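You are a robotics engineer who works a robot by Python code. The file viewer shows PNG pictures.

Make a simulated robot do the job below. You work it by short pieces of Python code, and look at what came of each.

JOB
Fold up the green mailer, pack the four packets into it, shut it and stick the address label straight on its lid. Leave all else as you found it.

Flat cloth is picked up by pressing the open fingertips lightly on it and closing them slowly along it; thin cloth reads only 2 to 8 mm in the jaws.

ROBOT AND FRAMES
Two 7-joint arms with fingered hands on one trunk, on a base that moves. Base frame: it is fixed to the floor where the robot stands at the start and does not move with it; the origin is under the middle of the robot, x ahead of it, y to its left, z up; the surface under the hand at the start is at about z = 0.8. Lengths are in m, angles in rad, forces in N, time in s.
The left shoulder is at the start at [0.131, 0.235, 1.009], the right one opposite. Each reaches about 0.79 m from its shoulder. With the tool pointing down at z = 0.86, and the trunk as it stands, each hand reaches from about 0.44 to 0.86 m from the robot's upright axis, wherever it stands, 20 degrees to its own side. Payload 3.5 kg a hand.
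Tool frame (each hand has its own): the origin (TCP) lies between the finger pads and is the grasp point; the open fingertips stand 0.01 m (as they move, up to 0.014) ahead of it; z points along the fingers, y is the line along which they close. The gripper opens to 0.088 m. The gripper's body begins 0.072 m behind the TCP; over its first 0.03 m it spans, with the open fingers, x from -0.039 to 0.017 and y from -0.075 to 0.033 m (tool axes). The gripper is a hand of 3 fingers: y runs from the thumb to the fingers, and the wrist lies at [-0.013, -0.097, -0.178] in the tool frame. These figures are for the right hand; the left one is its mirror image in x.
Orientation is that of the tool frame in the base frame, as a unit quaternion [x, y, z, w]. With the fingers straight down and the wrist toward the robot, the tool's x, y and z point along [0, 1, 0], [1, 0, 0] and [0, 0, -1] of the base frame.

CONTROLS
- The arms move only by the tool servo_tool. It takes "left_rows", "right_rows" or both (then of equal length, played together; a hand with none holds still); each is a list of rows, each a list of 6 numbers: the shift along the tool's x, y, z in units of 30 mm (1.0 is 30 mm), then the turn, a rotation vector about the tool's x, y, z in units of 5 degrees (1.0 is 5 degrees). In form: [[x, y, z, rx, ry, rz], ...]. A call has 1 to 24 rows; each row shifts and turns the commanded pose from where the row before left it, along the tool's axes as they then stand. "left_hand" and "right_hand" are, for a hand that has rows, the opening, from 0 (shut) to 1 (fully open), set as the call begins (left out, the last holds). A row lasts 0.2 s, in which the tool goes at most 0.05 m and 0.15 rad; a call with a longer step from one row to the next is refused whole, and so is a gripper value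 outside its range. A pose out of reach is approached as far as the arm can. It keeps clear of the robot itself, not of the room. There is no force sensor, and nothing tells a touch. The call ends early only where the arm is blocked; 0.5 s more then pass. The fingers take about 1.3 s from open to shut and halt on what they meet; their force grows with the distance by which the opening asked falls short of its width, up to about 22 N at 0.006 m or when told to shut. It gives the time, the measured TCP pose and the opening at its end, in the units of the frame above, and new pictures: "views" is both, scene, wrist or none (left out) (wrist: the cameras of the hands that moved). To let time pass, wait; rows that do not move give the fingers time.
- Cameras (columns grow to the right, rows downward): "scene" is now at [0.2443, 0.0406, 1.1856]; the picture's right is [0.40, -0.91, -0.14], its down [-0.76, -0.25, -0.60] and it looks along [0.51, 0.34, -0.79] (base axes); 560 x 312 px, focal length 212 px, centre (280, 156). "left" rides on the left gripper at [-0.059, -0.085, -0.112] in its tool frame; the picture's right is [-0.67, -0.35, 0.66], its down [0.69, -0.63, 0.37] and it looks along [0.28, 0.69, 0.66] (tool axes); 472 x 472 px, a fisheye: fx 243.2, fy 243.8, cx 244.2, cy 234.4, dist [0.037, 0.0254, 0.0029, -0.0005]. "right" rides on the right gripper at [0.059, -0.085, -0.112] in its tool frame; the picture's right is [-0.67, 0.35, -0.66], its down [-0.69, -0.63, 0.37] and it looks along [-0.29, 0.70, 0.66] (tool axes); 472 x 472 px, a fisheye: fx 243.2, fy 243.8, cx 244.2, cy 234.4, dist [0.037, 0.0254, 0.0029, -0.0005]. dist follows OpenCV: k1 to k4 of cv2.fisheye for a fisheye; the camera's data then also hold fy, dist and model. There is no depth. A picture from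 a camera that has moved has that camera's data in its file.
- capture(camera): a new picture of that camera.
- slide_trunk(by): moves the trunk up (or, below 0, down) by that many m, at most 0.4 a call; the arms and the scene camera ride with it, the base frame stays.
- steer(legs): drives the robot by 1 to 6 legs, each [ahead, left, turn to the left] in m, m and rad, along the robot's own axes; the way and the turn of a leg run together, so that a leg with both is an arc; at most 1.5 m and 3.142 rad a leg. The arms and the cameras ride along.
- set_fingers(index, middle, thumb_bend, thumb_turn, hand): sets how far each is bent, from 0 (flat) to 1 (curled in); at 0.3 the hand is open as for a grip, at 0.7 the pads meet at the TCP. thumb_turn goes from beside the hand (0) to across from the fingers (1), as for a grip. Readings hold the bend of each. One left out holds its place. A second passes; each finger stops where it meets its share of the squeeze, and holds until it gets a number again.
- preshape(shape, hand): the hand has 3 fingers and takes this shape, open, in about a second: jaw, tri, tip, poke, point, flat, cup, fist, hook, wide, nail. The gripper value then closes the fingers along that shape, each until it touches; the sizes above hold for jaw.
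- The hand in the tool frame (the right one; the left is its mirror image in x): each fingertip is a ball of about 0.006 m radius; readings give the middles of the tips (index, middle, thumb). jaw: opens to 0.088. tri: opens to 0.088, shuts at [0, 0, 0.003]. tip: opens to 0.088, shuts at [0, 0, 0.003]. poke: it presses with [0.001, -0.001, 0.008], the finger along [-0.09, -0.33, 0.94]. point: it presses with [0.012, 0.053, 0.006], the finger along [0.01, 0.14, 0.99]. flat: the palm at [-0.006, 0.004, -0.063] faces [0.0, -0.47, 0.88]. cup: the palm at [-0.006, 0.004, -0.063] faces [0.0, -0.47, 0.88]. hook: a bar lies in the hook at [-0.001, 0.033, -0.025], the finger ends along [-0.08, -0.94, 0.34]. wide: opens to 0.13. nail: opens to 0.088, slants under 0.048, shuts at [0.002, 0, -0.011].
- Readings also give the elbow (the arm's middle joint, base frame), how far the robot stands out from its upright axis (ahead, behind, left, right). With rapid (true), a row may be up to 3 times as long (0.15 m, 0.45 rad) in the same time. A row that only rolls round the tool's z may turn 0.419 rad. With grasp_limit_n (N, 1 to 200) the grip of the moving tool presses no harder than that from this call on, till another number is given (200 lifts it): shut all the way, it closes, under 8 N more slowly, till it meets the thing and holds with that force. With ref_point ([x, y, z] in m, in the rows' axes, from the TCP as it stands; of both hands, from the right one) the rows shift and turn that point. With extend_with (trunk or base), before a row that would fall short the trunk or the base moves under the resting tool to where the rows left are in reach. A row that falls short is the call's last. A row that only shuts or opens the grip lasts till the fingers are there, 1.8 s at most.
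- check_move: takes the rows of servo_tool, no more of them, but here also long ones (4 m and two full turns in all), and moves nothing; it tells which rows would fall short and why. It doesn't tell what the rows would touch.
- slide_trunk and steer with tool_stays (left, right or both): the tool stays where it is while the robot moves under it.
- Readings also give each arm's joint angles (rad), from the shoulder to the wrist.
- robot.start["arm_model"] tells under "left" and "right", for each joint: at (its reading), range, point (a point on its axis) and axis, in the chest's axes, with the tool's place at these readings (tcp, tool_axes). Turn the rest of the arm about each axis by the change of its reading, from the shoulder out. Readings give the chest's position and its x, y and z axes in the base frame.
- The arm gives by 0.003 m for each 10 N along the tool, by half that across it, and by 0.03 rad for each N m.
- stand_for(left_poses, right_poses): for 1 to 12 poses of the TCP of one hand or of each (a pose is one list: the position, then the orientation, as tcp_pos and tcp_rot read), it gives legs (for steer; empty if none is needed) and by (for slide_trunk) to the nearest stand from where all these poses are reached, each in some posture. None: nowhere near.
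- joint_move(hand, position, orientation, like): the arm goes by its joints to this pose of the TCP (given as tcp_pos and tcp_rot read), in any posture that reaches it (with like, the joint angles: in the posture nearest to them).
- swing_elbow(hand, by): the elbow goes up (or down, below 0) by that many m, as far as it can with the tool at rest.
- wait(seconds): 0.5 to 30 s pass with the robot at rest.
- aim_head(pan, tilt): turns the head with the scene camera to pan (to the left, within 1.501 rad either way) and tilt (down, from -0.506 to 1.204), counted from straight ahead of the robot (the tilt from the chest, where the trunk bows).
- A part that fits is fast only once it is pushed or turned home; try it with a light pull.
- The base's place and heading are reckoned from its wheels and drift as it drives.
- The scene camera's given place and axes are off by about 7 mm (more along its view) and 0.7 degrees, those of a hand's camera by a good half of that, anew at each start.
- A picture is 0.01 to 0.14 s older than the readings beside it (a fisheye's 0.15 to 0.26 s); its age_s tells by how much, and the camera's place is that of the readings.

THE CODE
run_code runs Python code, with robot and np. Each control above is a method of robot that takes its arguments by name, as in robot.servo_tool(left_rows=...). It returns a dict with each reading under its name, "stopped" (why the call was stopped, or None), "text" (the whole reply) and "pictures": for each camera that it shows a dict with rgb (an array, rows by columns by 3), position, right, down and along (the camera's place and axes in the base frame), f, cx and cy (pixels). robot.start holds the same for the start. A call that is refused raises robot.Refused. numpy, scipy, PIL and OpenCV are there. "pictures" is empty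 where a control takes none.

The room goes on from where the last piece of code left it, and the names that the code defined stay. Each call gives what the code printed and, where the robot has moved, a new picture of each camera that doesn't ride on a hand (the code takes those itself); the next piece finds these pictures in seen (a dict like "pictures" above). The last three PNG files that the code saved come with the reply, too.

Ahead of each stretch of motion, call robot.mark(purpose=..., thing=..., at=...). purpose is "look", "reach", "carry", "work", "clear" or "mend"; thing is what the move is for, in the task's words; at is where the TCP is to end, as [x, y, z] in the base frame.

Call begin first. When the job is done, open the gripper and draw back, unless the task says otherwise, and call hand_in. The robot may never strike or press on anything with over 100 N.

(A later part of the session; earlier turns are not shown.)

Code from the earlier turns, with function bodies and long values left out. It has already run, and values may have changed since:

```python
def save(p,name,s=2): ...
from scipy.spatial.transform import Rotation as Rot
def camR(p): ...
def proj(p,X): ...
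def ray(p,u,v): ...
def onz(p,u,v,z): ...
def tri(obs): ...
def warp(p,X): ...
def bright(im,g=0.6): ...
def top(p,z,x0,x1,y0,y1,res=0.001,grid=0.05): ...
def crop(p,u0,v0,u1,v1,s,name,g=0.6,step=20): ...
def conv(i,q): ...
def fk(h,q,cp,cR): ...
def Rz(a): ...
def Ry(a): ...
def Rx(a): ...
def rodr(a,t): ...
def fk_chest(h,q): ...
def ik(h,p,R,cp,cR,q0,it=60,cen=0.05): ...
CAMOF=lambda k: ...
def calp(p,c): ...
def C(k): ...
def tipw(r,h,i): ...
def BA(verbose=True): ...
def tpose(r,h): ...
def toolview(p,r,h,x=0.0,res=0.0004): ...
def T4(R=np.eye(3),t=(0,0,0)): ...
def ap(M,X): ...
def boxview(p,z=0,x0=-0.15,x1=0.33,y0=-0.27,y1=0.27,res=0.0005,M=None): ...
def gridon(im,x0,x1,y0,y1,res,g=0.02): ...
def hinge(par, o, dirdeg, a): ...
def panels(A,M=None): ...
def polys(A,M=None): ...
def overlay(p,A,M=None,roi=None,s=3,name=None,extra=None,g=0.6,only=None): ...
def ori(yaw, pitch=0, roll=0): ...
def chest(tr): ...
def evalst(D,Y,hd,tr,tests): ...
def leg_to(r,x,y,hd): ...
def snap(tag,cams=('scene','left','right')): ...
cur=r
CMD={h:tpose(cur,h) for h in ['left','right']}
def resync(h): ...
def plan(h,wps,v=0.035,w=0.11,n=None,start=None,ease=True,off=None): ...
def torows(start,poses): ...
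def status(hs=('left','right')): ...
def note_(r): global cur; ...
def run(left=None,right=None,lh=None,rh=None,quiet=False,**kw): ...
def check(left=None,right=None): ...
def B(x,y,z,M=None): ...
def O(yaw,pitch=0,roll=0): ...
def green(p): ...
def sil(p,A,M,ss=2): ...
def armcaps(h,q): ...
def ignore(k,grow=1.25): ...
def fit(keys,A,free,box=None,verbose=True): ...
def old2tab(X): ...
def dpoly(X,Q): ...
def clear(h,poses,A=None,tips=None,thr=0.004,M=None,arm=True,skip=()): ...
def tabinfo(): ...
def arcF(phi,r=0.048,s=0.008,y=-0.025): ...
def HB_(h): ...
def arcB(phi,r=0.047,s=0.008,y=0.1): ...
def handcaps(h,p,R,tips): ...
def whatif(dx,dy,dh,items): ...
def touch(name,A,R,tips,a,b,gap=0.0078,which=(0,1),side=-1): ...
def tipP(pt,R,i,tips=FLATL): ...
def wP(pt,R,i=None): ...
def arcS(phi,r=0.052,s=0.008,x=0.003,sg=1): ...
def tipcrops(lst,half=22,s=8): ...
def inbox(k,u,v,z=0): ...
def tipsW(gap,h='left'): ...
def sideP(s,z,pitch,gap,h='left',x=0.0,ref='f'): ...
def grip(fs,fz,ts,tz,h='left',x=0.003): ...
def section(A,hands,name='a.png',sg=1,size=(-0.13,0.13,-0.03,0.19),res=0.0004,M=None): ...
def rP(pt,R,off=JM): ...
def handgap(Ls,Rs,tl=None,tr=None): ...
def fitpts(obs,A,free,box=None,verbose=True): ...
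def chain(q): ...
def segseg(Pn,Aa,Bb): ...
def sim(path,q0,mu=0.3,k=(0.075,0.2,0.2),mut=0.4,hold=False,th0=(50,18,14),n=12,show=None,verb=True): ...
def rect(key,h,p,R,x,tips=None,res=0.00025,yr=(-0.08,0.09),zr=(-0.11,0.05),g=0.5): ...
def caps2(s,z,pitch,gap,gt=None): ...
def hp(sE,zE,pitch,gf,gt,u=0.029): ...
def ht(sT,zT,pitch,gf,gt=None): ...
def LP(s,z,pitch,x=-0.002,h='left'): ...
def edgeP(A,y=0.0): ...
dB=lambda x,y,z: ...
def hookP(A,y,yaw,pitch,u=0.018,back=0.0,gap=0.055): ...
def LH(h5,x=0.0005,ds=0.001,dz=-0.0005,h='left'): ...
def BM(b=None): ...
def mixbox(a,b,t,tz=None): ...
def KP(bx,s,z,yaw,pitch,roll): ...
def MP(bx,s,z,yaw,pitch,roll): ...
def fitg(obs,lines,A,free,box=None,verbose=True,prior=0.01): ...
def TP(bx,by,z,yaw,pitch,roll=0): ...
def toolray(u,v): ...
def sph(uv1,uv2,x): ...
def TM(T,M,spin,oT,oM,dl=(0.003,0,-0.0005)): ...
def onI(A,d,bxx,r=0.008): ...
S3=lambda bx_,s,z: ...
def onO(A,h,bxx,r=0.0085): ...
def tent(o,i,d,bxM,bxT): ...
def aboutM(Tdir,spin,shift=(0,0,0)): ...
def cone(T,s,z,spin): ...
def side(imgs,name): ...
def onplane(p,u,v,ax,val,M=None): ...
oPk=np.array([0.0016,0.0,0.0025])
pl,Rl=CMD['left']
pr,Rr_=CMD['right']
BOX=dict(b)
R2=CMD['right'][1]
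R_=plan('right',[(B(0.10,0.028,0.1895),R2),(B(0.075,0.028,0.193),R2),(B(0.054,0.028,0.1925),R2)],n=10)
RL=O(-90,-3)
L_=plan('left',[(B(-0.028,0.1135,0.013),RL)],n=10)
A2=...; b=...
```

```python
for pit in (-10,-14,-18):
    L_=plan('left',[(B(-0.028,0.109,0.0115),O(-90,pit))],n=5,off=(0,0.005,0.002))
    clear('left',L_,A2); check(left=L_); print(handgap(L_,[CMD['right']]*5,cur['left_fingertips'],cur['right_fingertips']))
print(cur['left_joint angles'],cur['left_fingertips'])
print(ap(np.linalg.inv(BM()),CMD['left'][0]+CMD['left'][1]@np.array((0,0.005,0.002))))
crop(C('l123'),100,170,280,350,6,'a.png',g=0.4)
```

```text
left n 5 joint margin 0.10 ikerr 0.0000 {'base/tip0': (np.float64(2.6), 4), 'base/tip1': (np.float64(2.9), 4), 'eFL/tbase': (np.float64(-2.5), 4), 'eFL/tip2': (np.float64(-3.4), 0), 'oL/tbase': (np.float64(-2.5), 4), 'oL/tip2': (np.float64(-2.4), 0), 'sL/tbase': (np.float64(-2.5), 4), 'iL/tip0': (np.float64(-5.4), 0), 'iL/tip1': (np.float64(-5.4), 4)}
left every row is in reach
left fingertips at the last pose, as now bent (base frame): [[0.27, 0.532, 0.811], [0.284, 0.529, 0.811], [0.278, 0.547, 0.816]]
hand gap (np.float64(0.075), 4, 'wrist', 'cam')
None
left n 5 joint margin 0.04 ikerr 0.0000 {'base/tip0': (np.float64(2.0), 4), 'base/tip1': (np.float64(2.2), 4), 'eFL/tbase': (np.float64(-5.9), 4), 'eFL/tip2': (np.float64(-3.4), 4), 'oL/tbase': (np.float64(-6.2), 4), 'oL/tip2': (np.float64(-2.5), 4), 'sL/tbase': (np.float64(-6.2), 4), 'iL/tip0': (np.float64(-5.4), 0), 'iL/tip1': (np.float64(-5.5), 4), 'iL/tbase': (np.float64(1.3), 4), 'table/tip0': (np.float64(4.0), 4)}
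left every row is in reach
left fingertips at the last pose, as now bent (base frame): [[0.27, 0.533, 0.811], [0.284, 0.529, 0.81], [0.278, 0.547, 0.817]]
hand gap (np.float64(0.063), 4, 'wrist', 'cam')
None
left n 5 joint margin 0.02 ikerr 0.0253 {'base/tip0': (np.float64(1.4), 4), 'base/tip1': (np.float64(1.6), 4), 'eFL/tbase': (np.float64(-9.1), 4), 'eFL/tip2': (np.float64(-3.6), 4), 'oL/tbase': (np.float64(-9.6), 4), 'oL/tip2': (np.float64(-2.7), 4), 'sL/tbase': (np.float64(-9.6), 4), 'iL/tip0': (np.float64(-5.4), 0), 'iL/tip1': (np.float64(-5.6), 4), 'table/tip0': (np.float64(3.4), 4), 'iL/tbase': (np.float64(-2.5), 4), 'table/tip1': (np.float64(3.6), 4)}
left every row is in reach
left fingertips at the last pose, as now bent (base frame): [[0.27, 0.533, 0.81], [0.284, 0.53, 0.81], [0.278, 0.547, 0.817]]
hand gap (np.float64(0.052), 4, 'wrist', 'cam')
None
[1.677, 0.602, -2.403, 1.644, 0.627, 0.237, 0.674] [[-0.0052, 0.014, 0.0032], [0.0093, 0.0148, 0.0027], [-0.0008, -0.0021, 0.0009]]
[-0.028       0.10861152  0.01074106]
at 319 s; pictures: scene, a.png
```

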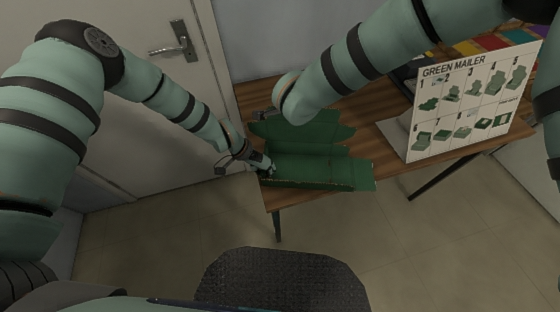

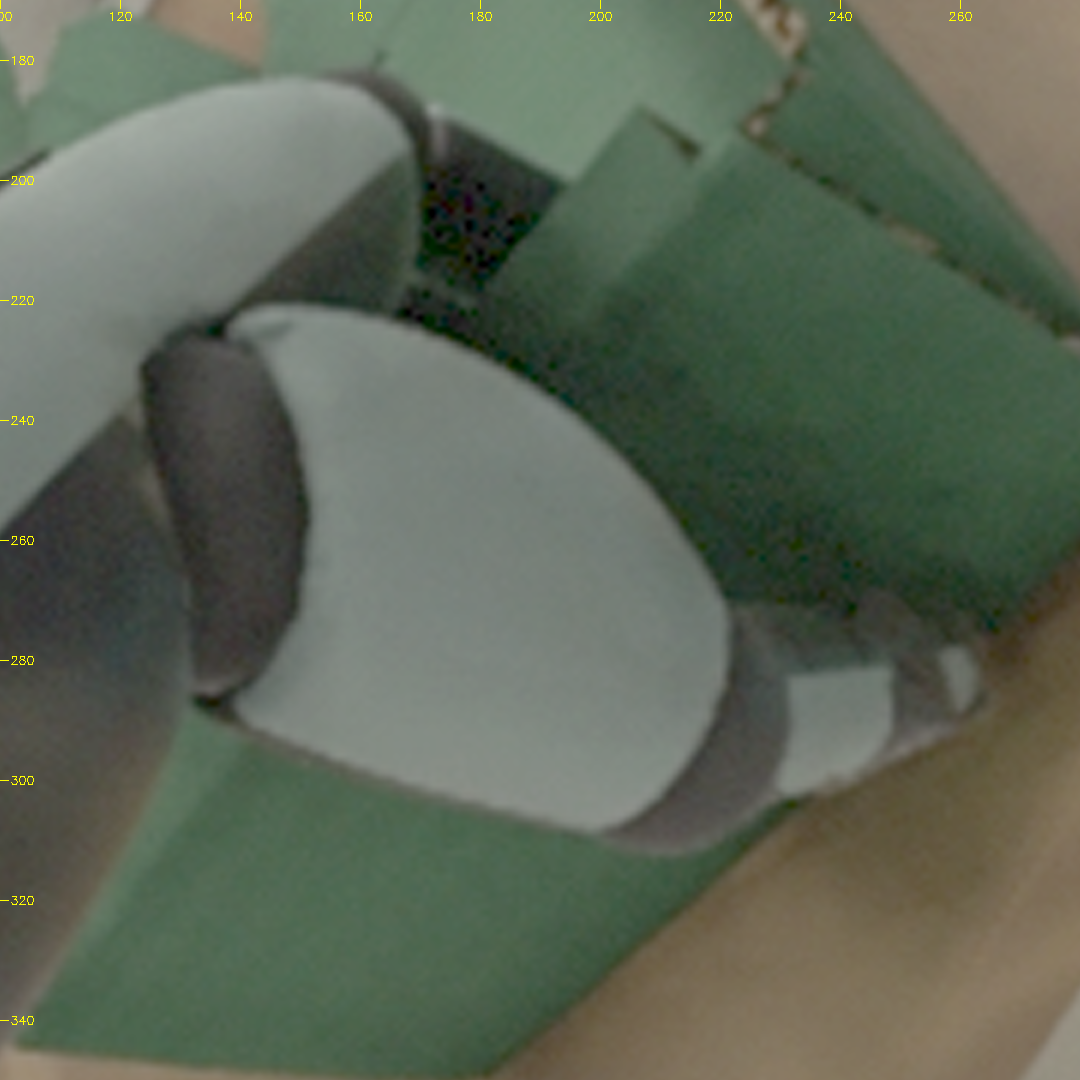

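```python
L_=plan('left',[(B(-0.028,0.1088,0.0115),O(-90,-11.5))],n=8,off=(0,0.005,0.002))
R_=plan('right',[(B(0.046,0.028,0.1925),R2)],n=5)
robot.mark(purpose='work',thing='back wall of the green mailer',at=L_[-1][0].tolist())
run(left=L_,right=R_)
snap('124')
for k in range(2): b,A2=fit(['s124','r124','l124'],A2,['x','y','z','h','rx','ry','B','lid','flap','oL'],box=b)
side([crop(C('r124'),0,230,160,400,5,None,g=0.45),crop(C('l124'),80,120,330,400,3,None,g=0.45)],'a.png')
```

```text
left tcp(box) [-30.9 113.8  14.1] err mm [-2.9  0.5 -0.4] deg [-0.1  0.2  0.1] w 0.0112 bend [0.63, 0.63, 0.72, 1.0] 
   tips(box) [[-36.1, 100.7, 8.2], [-21.4, 99.1, 9.2], [-30.7, 116.1, 13.1]]
right tcp(box) [ 43.7  27.  195.6] err mm [-2.3 -1.   3.1] deg [-0.1 -0.4  0.3] w 0.0002 bend [0.7, 0.71, 0.69, 1.0] 
   tips(box) [[46.0, 31.2, 192.7], [46.5, 18.4, 193.0], [37.2, 26.9, 193.1]]
{'x': 0.2929, 'y': 0.4266, 'z': 0.7989, 'h': -8.8, 'rx': 0.8, 'ry': -1.4, 'B': 85.2, 'lid': 15.7, 'flap': -0.4, 'oL': 89.0} sens [ 8.09  5.91  5.77 13.51 13.45 13.29 14.45 11.25  3.72  2.94]
{'x': 0.293, 'y': 0.4265, 'z': 0.7988, 'h': -8.8, 'rx': 0.8, 'ry': -1.4, 'B': 85.3, 'lid': 15.4, 'flap': -0.3, 'oL': 88.9} sens [ 8.23  5.85  5.72 13.43 13.37 13.09 14.33 11.14  3.71  2.9 ]
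at 321 s; pictures: scene, a.png
```

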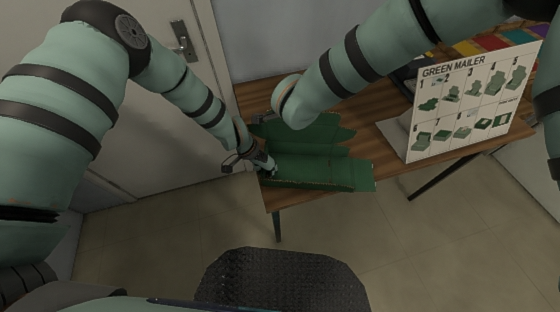

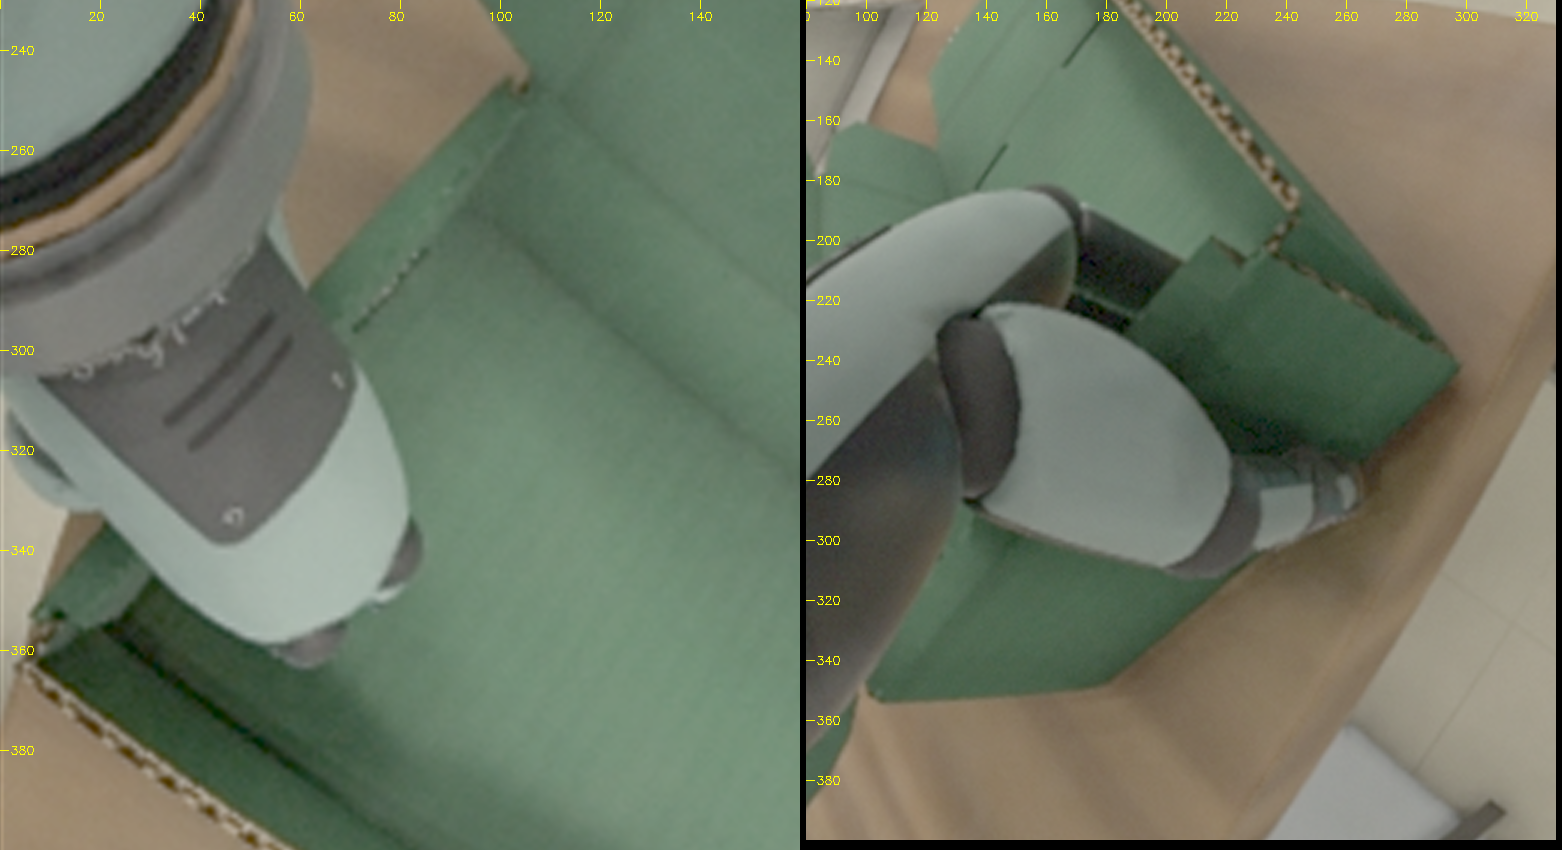

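```python
A3=dict(A2); A3.update(sL=72,iL=112,eBL=86,eFL=85,F=83)
M=BM(b)
side([overlay(C('r124'),A3,M=M,roi=(70,225,130,285),s=12,g=0.4,only=['oL','sL','B','eBL','base','wL']),crop(C('r124'),70,225,130,285,12,None,g=0.4,step=10)],'a.png')
side([overlay(C('r124'),A3,M=M,roi=(190,320,320,450),s=5.5,g=0.4),crop(C('r124'),190,320,320,450,5.5,None,g=0.4,step=10)],'b.png')
side([overlay(C('r124'),A3,M=M,roi=(0,330,60,390),s=12,g=0.4,only=['oL','sL','F','eFL','base']),crop(C('r124'),0,330,60,390,12,None,g=0.4,step=10)],'c.png')
```

```text
at 321 s; pictures: a.png, b.png, c.png
```

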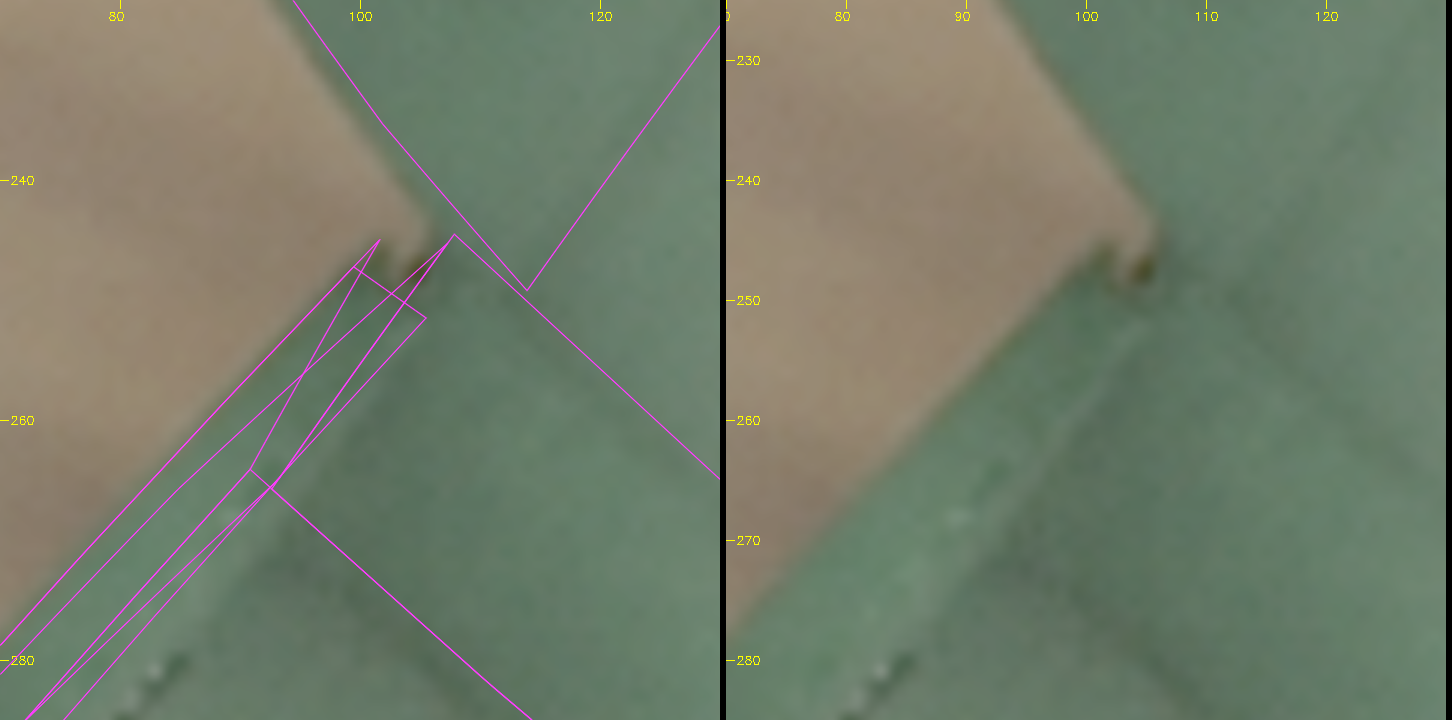

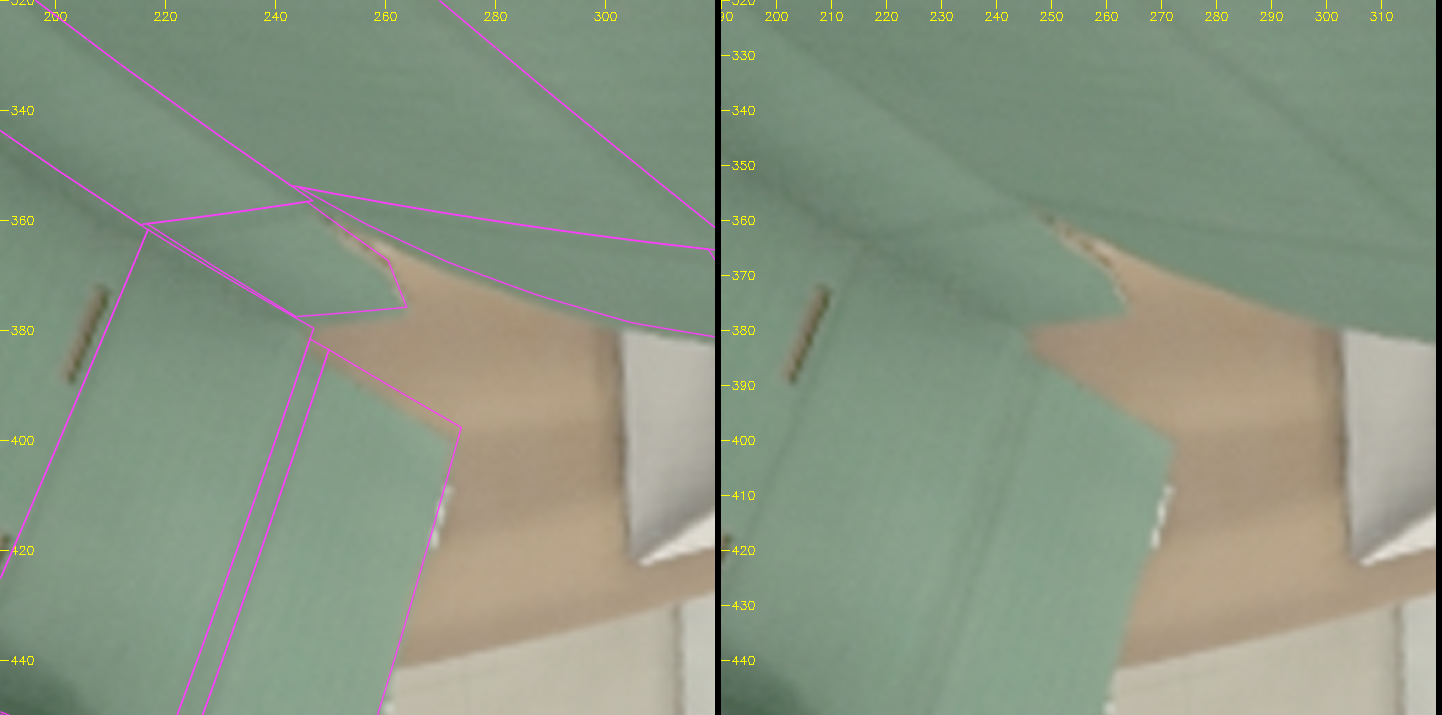

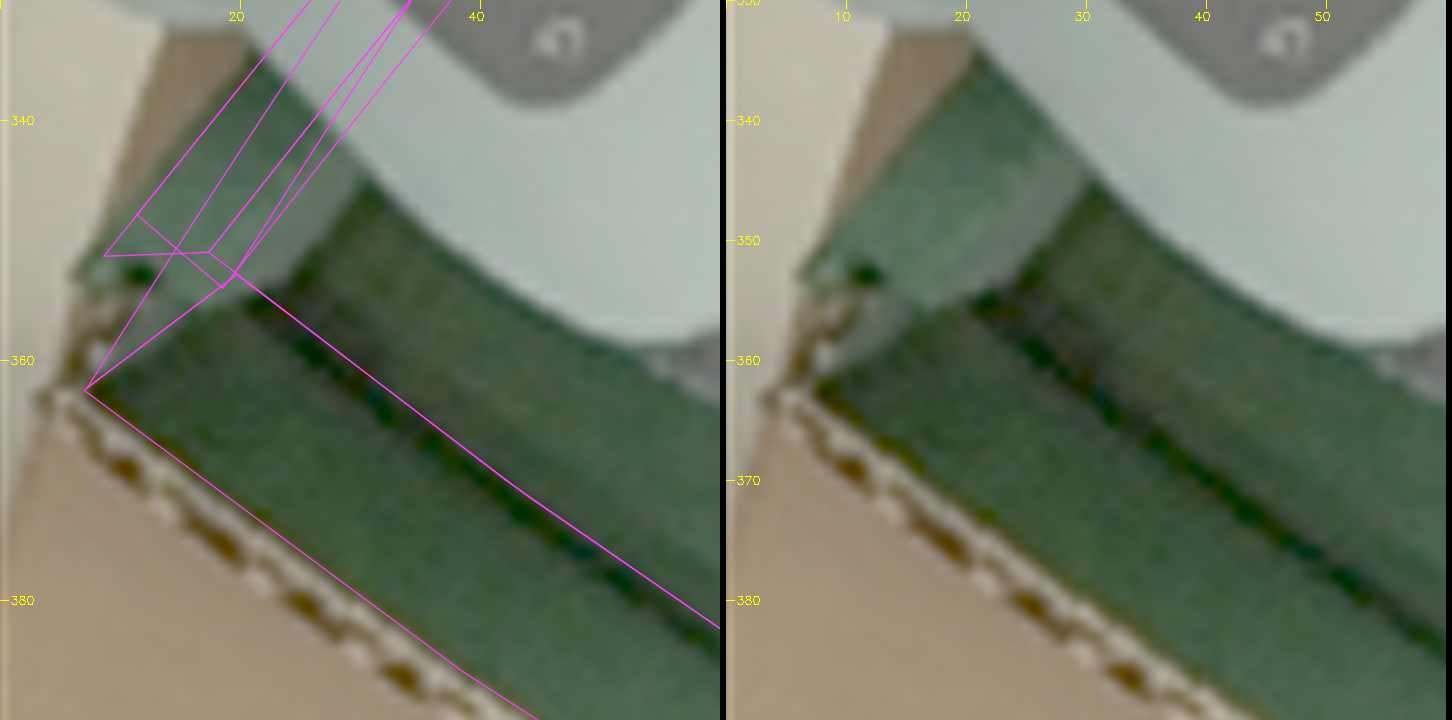

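```python
BOX=dict(b); BOX.update(z=0.802,rx=0,ry=0,x=0.2918)
L_=plan('left',[(B(-0.029,0.1088,0.013),O(-90,8))],n=6,off=(0,0.005,0.002))
R_=plan('right',[(B(0.046,0.028,0.1935),R2)],n=3)+plan('right',[(B(0.064,0.028,0.196),R2)],n=4,start=(B(0.046,0.028,0.1935),R2))
robot.mark(purpose='clear',thing='lid of the green mailer',at=B(0.04,0.03,0.28).tolist())
run(left=L_,right=R_,quiet=True)
run(right=[CMD['right']],rh=0.45,quiet=True)
R3=O(25,30)
R_=plan('right',[(B(0.066,0.028,0.262),O(0,8)),(B(0.04,0.03,0.30),O(8,15)),(B(-0.03,0.035,0.285),O(20,22)),(B(-0.075,0.05,0.17),R3)])
A3=dict(A2); A3.update(B=86.5,lid=3,flap=3,sL=72,iL=112,F=83.5)
clear('right',R_[3:],A3); print(handgap([CMD['left']]*len(R_),R_,cur['left_fingertips'],cur['right_fingertips']))
run(right=R_)
note_(robot.preshape(shape='poke',hand='right')); status(['left'])
snap('125')
A2=dict(A3)
for k in range(2): b,A2=fit(['s125','r125','l125'],A2,['x','y','z','h','rx','ry','F','B','lid','oL'],box=b)
side([overlay(C('r125'),A2,M=BM(b),roi=(60,140,360,440),s=2.6,g=0.45),overlay(C('l125'),A2,M=BM(b),roi=(80,120,330,400),s=2.6,g=0.45)],'a.png')
```

```text
right n 8 joint margin 0.14 ikerr 0.0000 {}
hand gap (np.float64(0.089), 10, 'palm', 'tip0')
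None
right tcp(box) [-78.9  49.3 168.8] err mm [-3.9 -0.7 -1.2] deg [-0.1  0.1  0.1] w 0.0389 bend [0.53, 0.52, 0.53, 1.0] 
   tips(box) [[-60.8, 63.1, 178.6], [-52.4, 50.5, 178.2], [-99.6, 40.1, 154.0]]
left tcp(box) [-32.  115.9  15. ] err mm [-3.   1.8  0.7] deg [ 0.2 -0.1  0.2] w 0.0116 bend [0.63, 0.63, 0.73, 1.0] 
   tips(box) [[-35.7, 101.6, 13.7], [-24.2, 100.7, 15.2], [-31.8, 117.7, 13.5]]
{'x': 0.2919, 'y': 0.4257, 'z': 0.8002, 'h': -8.9, 'rx': 0.6, 'ry': 1.4, 'F': 82.0, 'B': 85.4, 'lid': 0.3, 'oL': 88.8} sens [5.15 3.81 3.57 8.9  8.78 7.16 1.28 5.9  4.03 1.93]
{'x': 0.2919, 'y': 0.4258, 'z': 0.8002, 'h': -8.9, 'rx': 0.6, 'ry': 1.4, 'F': 82.1, 'B': 85.5, 'lid': 0.2, 'oL': 89.0} sens [5.02 3.82 3.56 8.87 8.86 7.04 1.12 5.93 3.92 2.02]
at 328 s; pictures: scene, a.png
```

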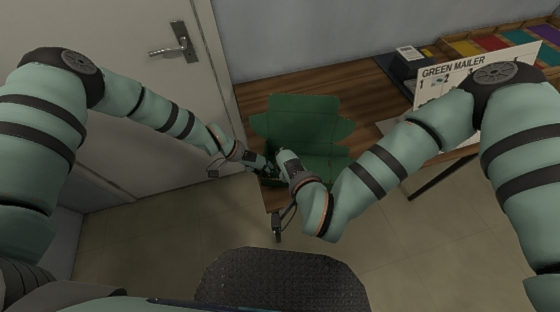

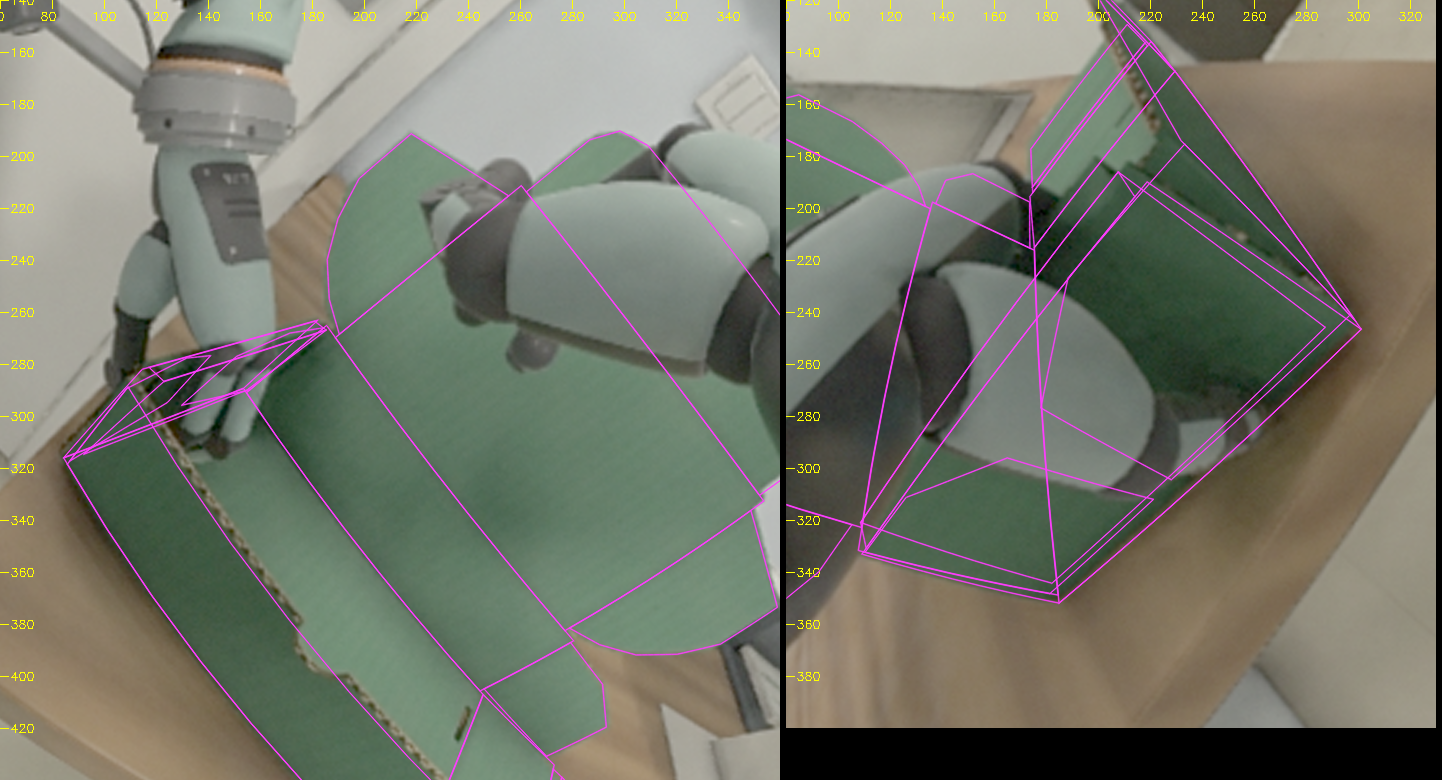

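```python
snap('126')
side([crop(C('r126'),75,250,195,350,7,None,g=0.4,step=10),crop(C('l126'),190,130,260,220,7.5,None,g=0.4,step=10)],'a.png')
print(cur['right_fingertips'])
for yaw,pit in [(25,48),(35,48),(45,45),(25,40),(35,40)]:
    R4=O(yaw,pit)
    R_=plan('right',[(B(-0.083,0.09,0.09),R4),(B(-0.080,0.098,0.071),R4),(B(-0.066,0.098,0.064),R4)],off=oPk)
    print(yaw,pit,end=' '); clear('right',R_,A2,skip=['F']); handgap([CMD['left']]*len(R_),R_,cur['left_fingertips'],cur['right_fingertips']); print(robot.check_move(right_rows=torows(CMD['right'],R_))['text'][:120].split('\n')[0])
```

```text
[[0.0009, 0.0055, 0.0043], [-0.0084, -0.0024, -0.0373], [0.0101, 0.0027, -0.032]]
25 48 right n 6 joint margin 0.26 ikerr 0.0000 {'sL/tip0': (np.float64(-1.1), 5), 'iL/tip0': (np.float64(-1.1), 5)}
hand gap (np.float64(0.011), 5, 'palm', 'tip0')
every row is in reach
35 48 right n 6 joint margin 0.25 ikerr 0.0000 {'eFL/tip0': (np.float64(3.5), 5), 'sL/tip0': (np.float64(-1.9), 5), 'iL/tip0': (np.float64(-1.9), 5)}
hand gap (np.float64(0.011), 5, 'palm', 'tip0')
every row is in reach
45 45 right n 7 joint margin 0.23 ikerr 0.0000 {'eFL/tip0': (np.float64(2.6), 6), 'sL/tip0': (np.float64(-2.6), 6), 'iL/tip0': (np.float64(-2.6), 6)}
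hand gap (np.float64(0.012), 6, 'palm', 'tip0')
every row is in reach
25 40 right n 6 joint margin 0.26 ikerr 0.0000 {'eFL/tip0': (np.float64(3.9), 5), 'sL/tip0': (np.float64(-1.1), 5), 'iL/tip0': (np.float64(-1.2), 5)}
hand gap (np.float64(0.011), 5, 'palm', 'tip0')
every row is in reach
35 40 right n 6 joint margin 0.26 ikerr 0.0000 {'eFL/tip0': (np.float64(3.1), 5), 'sL/tip0': (np.float64(-1.9), 5), 'iL/tip0': (np.float64(-2.1), 5)}
hand gap (np.float64(0.011), 5, 'palm', 'tip0')
every row is in reach
at 328 s; pictures: scene, a.png
```

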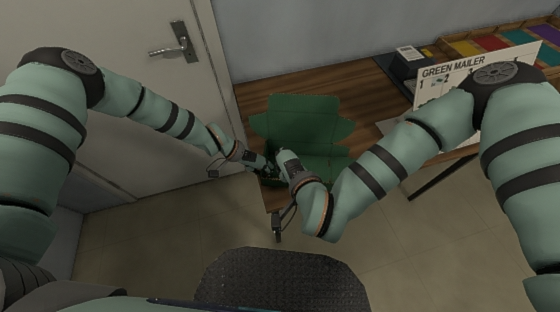

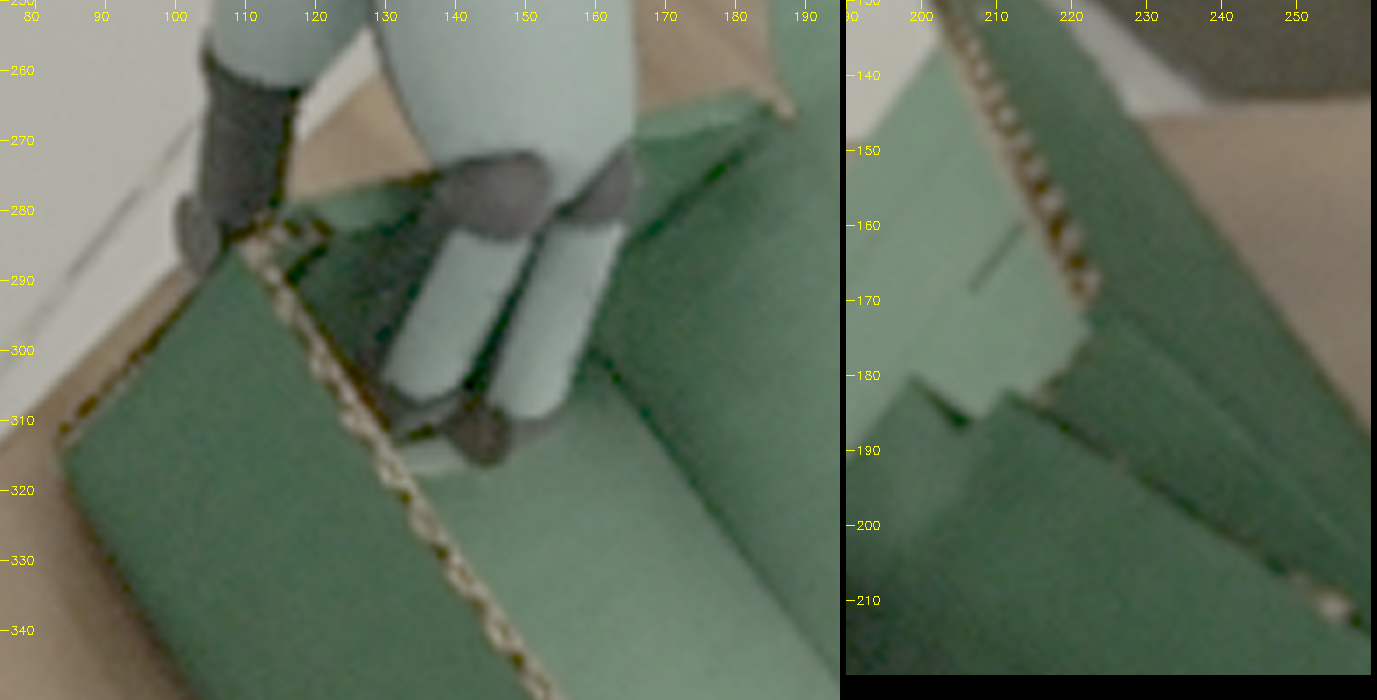

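```python
Mi=np.linalg.inv(BM())
for n,l,r in [('F top outer corner',(224,170),(109,285)),('outer wall corner',(211.5,182),(115,279.5)),('inner corner',(198.5,180),(123,283)),('FL bottom',(301,245),(83,314))]:
    X,e=tri([(C('l126'),*l),(C('r126'),*r)]); print(n,(ap(Mi,X)*1000).round(1),e)
p=C('r126'); print([ (onplane(p,u,v,2,0.0655)*1000).round(1) for u,v in[(113,292),(130,321),(146,346)]])
```

```text
F top outer corner [-71.6 108.5  68.7] [array([ 2.3, -0.3]), array([ 1.1, -0.5])]
outer wall corner [-64.  111.1  70.7] [array([ 1.7, -0.2]), array([ 0.7, -0.4])]
inner corner [-60.  104.8  73.6] [array([ 2.5, -0.3]), array([ 1.1, -0.7])]
FL bottom [-65.4 112.1   3.4] [array([ 0.7, -0.1]), array([ 0.4, -0.1])]
[array([-70.3, 102.4,  65.5]), array([-72. ,  73.1,  65.5]), array([-73.5,  48.4,  65.5])]
at 328 s; pictures: none, as the robot has not moved
```

```python
oPk=np.array(cur['right_fingertips'][0]); R4=O(28,47)
R_=plan('right',[(B(-0.084,0.088,0.095),R4),(B(-0.081,0.097,0.066),R4)],off=oPk,v=0.025)
pl,Rl=CMD['left']; L_=plan('left',[(pl+dB(0,0,-0.004),Rl)],n=4)
R2_=plan('right',[(B(-0.072,0.097,0.063),R4),(B(-0.060,0.097,0.058),R4)],off=oPk,v=0.005,start=R_[-1])
robot.mark(purpose='work',thing='front wall of the green mailer',at=R2_[-1][0].tolist())
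run(left=L_,right=R_+R2_)
snap('127'); print(cur['right_fingertips'][0])
side([crop(C('r127'),120,200,300,380,4.5,None,g=0.4),crop(C('l127'),180,120,320,280,5,None,g=0.4)],'a.png')
```

```text
left tcp(box) [-30.7 114.6  10.9] err mm [-1.7  0.6  0.6] deg [ 0.3 -0.3  0.3] w 0.0116 bend [0.63, 0.64, 0.72, 1.0] 
   tips(box) [[-34.4, 100.4, 9.6], [-20.1, 100.3, 11.8], [-30.0, 117.3, 9.5]]
right tcp(box) [-70.4  91.   60.1] err mm [-4.7 -2.   3.2] deg [-0.  -0.   0.5] w 0.0001 bend [0.73, 0.93, 1.0, 1.0] 
   tips(box) [[-73.7, 92.1, 55.1], [-93.3, 69.5, 84.6], [-97.0, 82.2, 80.6]]
[0.0026, -0.0053, 0.0017]
at 332 s; pictures: scene, a.png
```

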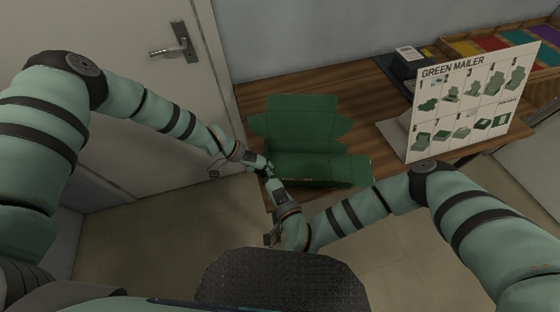

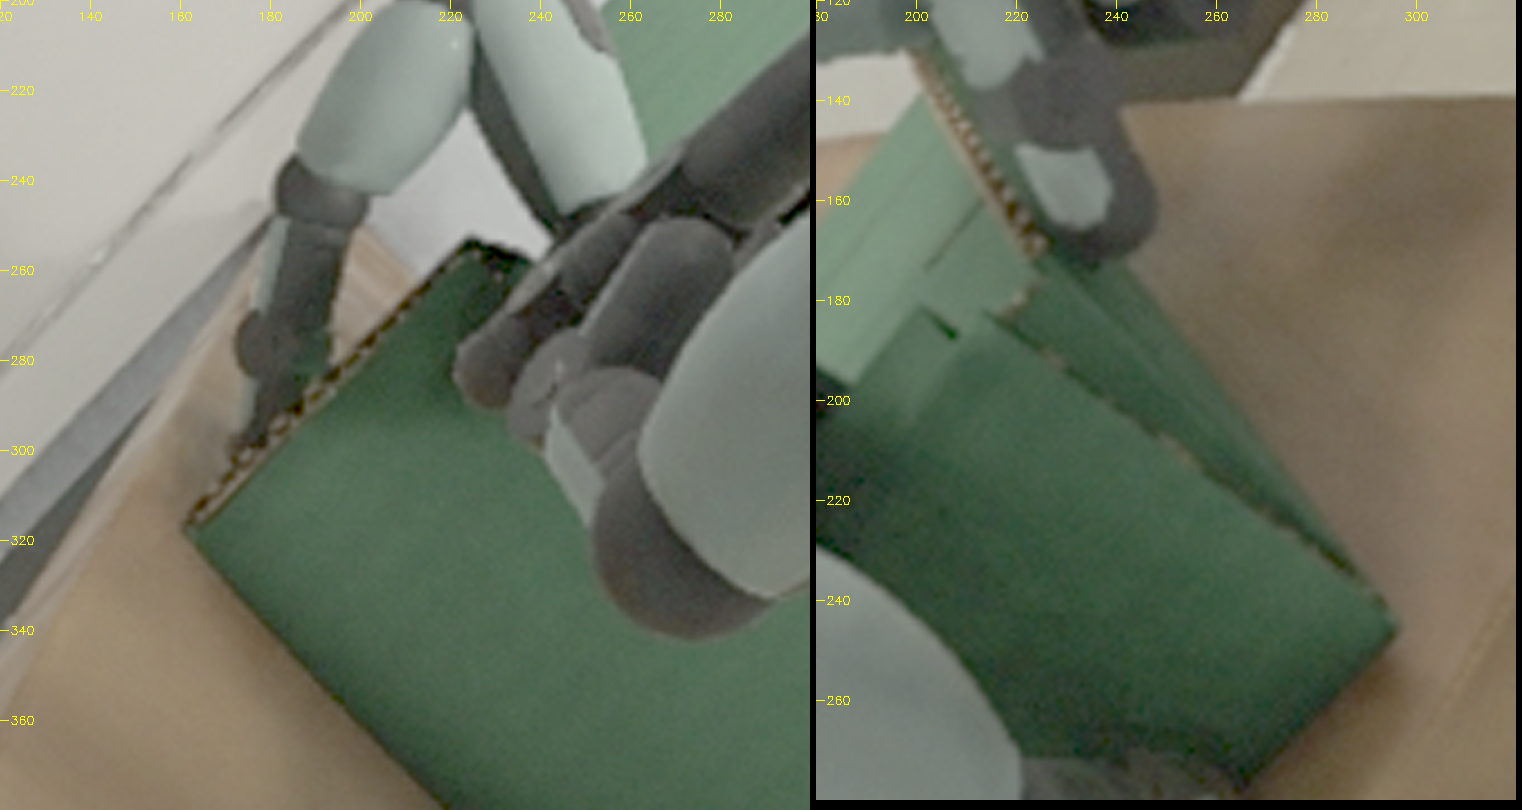

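```python
R_=plan('right',[(B(-0.051,0.098,0.055),R4)],off=oPk,n=4)
robot.mark(purpose='work',thing='front wall of the green mailer',at=R_[-1][0].tolist())
run(right=R_); status(['left'])
snap('128'); print(cur['right_fingertips'][0])
side([crop(C('r128'),120,200,300,380,4.5,None,g=0.4),crop(C('l128'),180,120,320,280,5,None,g=0.4)],'a.png')
```

```text
right tcp(box) [-64.2  91.3  55.5] err mm [-7.5 -2.6  1.6] deg [0.1 0.  0.6] w 0.0001 bend [0.72, 0.93, 1.0, 1.0] 
   tips(box) [[-65.3, 92.2, 52.1], [-87.0, 69.7, 79.9], [-90.2, 81.8, 76.4]]
left tcp(box) [-28.7 114.3  11.6] err mm [0.3 0.2 1.3] deg [ 0.2 -0.4  0.6] w 0.0108 bend [0.63, 0.64, 0.72, 1.0] 
   tips(box) [[-32.2, 100.0, 10.3], [-18.4, 100.8, 11.8], [-28.0, 116.9, 10.2]]
[0.0013, -0.0029, 0.0019]
at 333 s; pictures: scene, a.png
```

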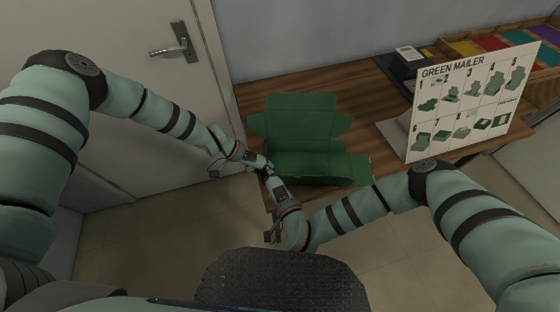

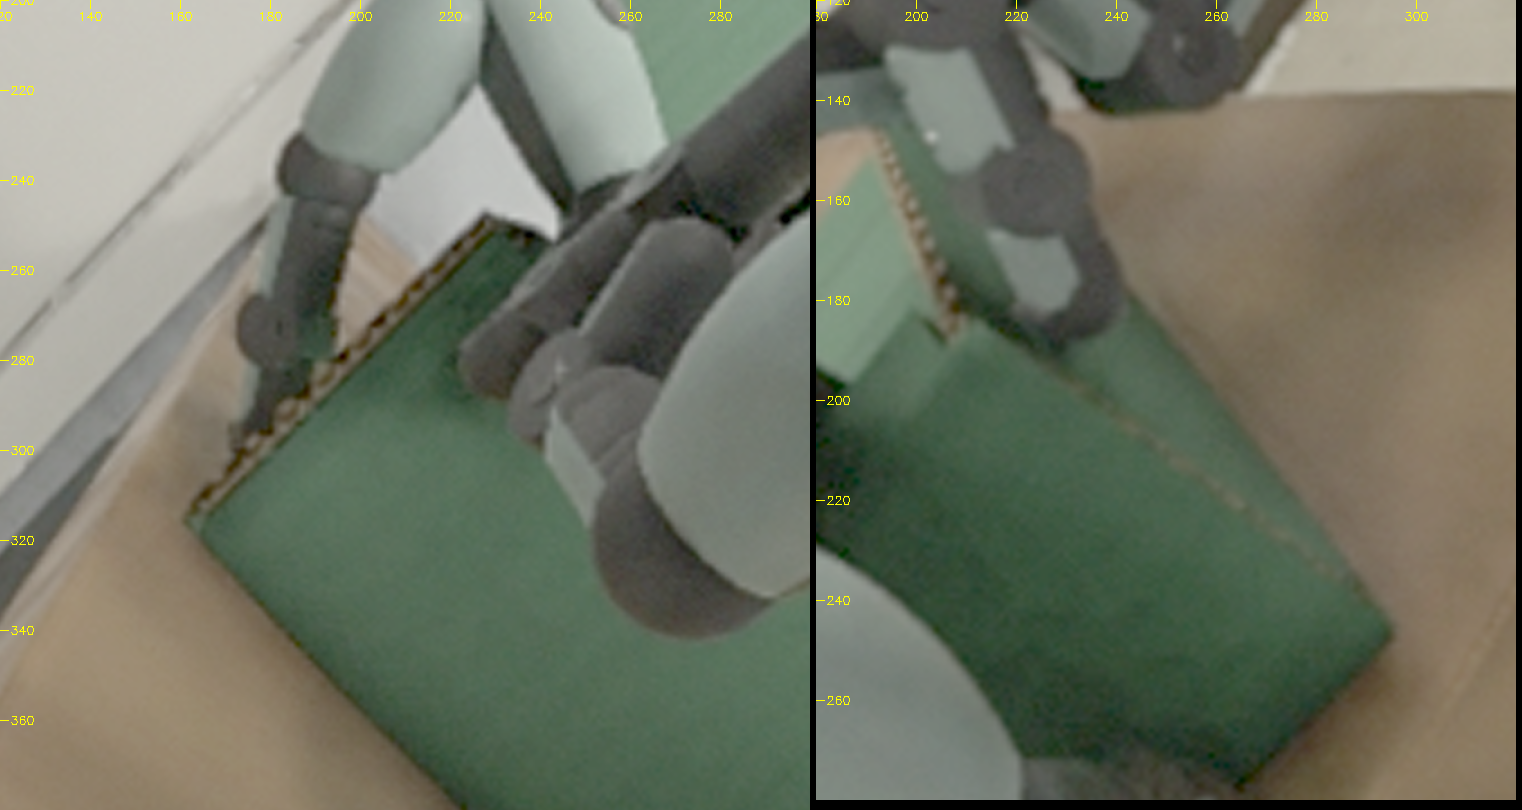

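```python
Rr=O(70,19)
R_=plan('right',[(B(-0.070,0.096,0.062),R4),(B(-0.086,0.085,0.082),R4),(B(-0.075,0.052,0.105),O(40,38)),(B(-0.025,0.045,0.10),O(60,25)),(B(0.02,0.07,0.092),Rr),(B(0.026,0.098,0.086),Rr)],off=oPk,v=0.025)
clear('right',R_[3:],A2); handgap([CMD['left']]*len(R_),R_,cur['left_fingertips'],cur['right_fingertips'])
robot.mark(purpose='reach',thing='left inner wall of the green mailer',at=R_[-1][0].tolist())
run(right=R_); status(['left'])
snap('129'); print(cur['right_fingertips'][0])
A2.update(F=90)
for k in range(2): b,A2=fit(['s129','r129','l129'],A2,['x','y','z','h','rx','ry','F','B','oL'],box=b)
side([overlay(C('r129'),A2,M=BM(b),roi=(50,180,280,365),s=4,g=0.45,only=['oL','sL','iL','F','B','base']),crop(C('l129'),180,140,260,220,6,None,g=0.4)],'a.png')
```

```text
right n 10 joint margin 0.39 ikerr 0.0000 {}
hand gap (np.float64(0.018), 0, 'f0', 'tip0')
right tcp(box) [23.  89.4 87.5] err mm [-1.6 -2.1 -0.8] deg [-0.  -0.2  0.3] w 0.0001 bend [0.71, 0.93, 1.0, 1.0] 
   tips(box) [[21.7, 91.2, 84.6], [25.2, 72.3, 123.4], [14.2, 77.2, 118.8]]
left tcp(box) [-32.1 113.5  11.5] err mm [-3.1 -0.5  1.2] deg [ 0.2 -0.   0.2] w 0.0104 bend [0.63, 0.64, 0.72, 1.0] 
   tips(box) [[-35.7, 99.3, 10.2], [-21.9, 100.0, 11.6], [-32.2, 116.4, 9.2]]
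[0.0018, 0.0003, 0.0032]
{'x': 0.2984, 'y': 0.429, 'z': 0.8013, 'h': -4.8, 'rx': 1.4, 'ry': 0.9, 'F': 88.8, 'B': 86.4, 'oL': 90.1} sens [6.39 4.05 3.25 8.8  7.97 7.   2.3  5.77 2.33]
{'x': 0.2984, 'y': 0.4289, 'z': 0.8014, 'h': -4.9, 'rx': 1.4, 'ry': 0.9, 'F': 88.8, 'B': 86.5, 'oL': 90.2} sens [6.52 4.19 3.04 8.69 7.93 6.96 2.35 5.74 2.06]
at 336 s; pictures: scene, a.png
```

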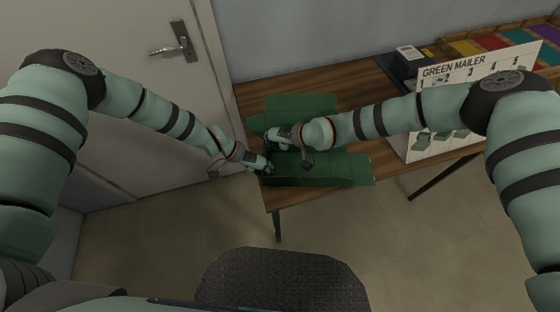

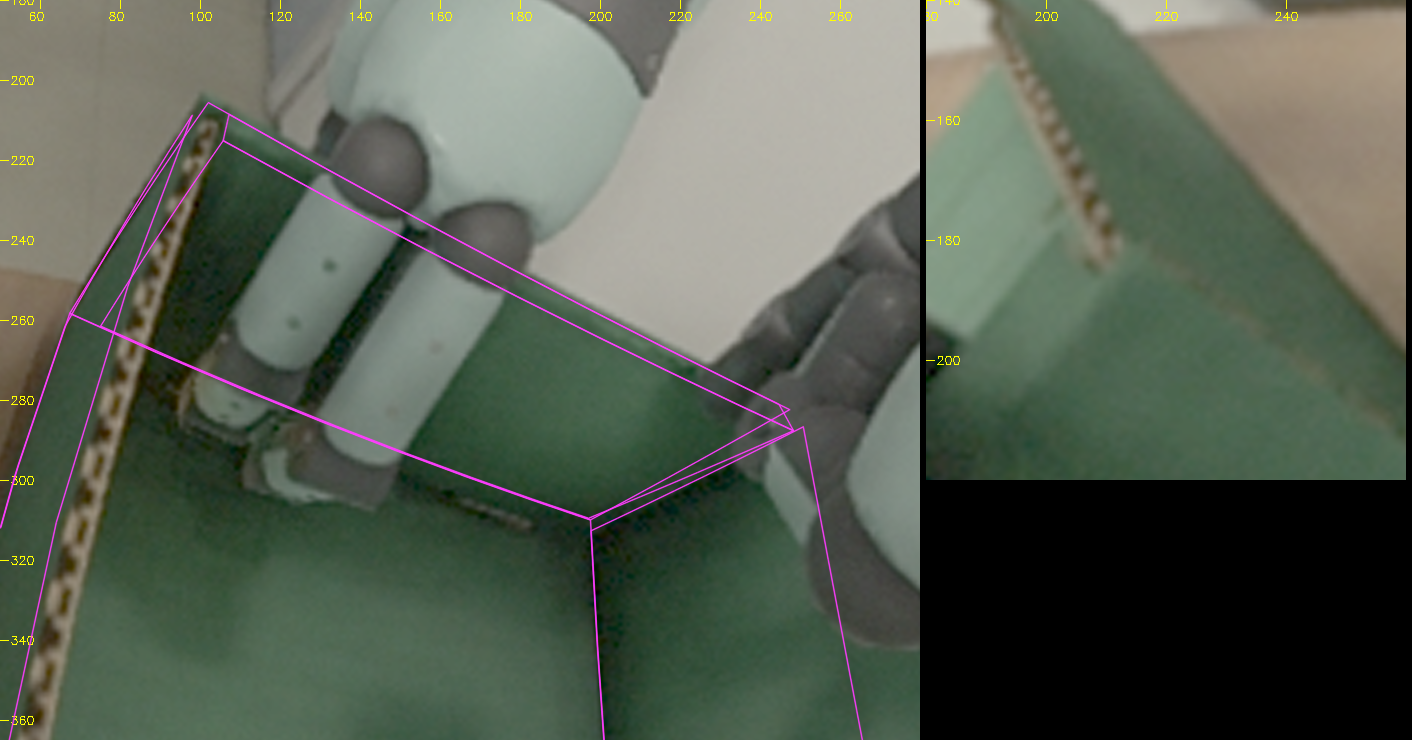

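```python
BOX=dict(b); BOX.update(z=0.802,rx=0,ry=0); Mi=np.linalg.inv(BM())
X=ap(Mi,ap(BM(b),(0.023,0.1035,0.068))); print(X)
oPk=np.array([0.0018,0.0006,0.003]); Rr=O(70,19)
y_=X[1]+0.001
R_=plan('right',[(B(0.026,y_,0.081),Rr),(B(0.026,y_,0.072),Rr)],v=0.005,off=oPk)
R_+=plan('right',[(B(0.0275,y_-0.001,0.054),Rr)],n=6,off=oPk,start=R_[-1])
pl,Rl=CMD['left']; oL_=np.array((0,0.005,0.002)); c=pl+Rl@oL_
L_=[CMD['left']]*(len(R_)-6)+plan('left',[(c+dB(0,0,-0.0005),Rl@Rot.from_rotvec([np.radians(8),0,0]).as_matrix())],n=6,off=oL_)
print((Rz(-BOX['h'])@L_[-1][1]).round(2)); handgap(L_,R_,cur['left_fingertips'],cur['right_fingertips'])
```

```text
[0.0240615  0.10186197 0.06942519]
[[ 1.   -0.07  0.  ]
 [-0.07 -1.    0.  ]
 [ 0.   -0.   -1.  ]]
hand gap (np.float64(0.017), 12, 'palm', 'tbase')
at 336 s; pictures: none, as the robot has not moved
```

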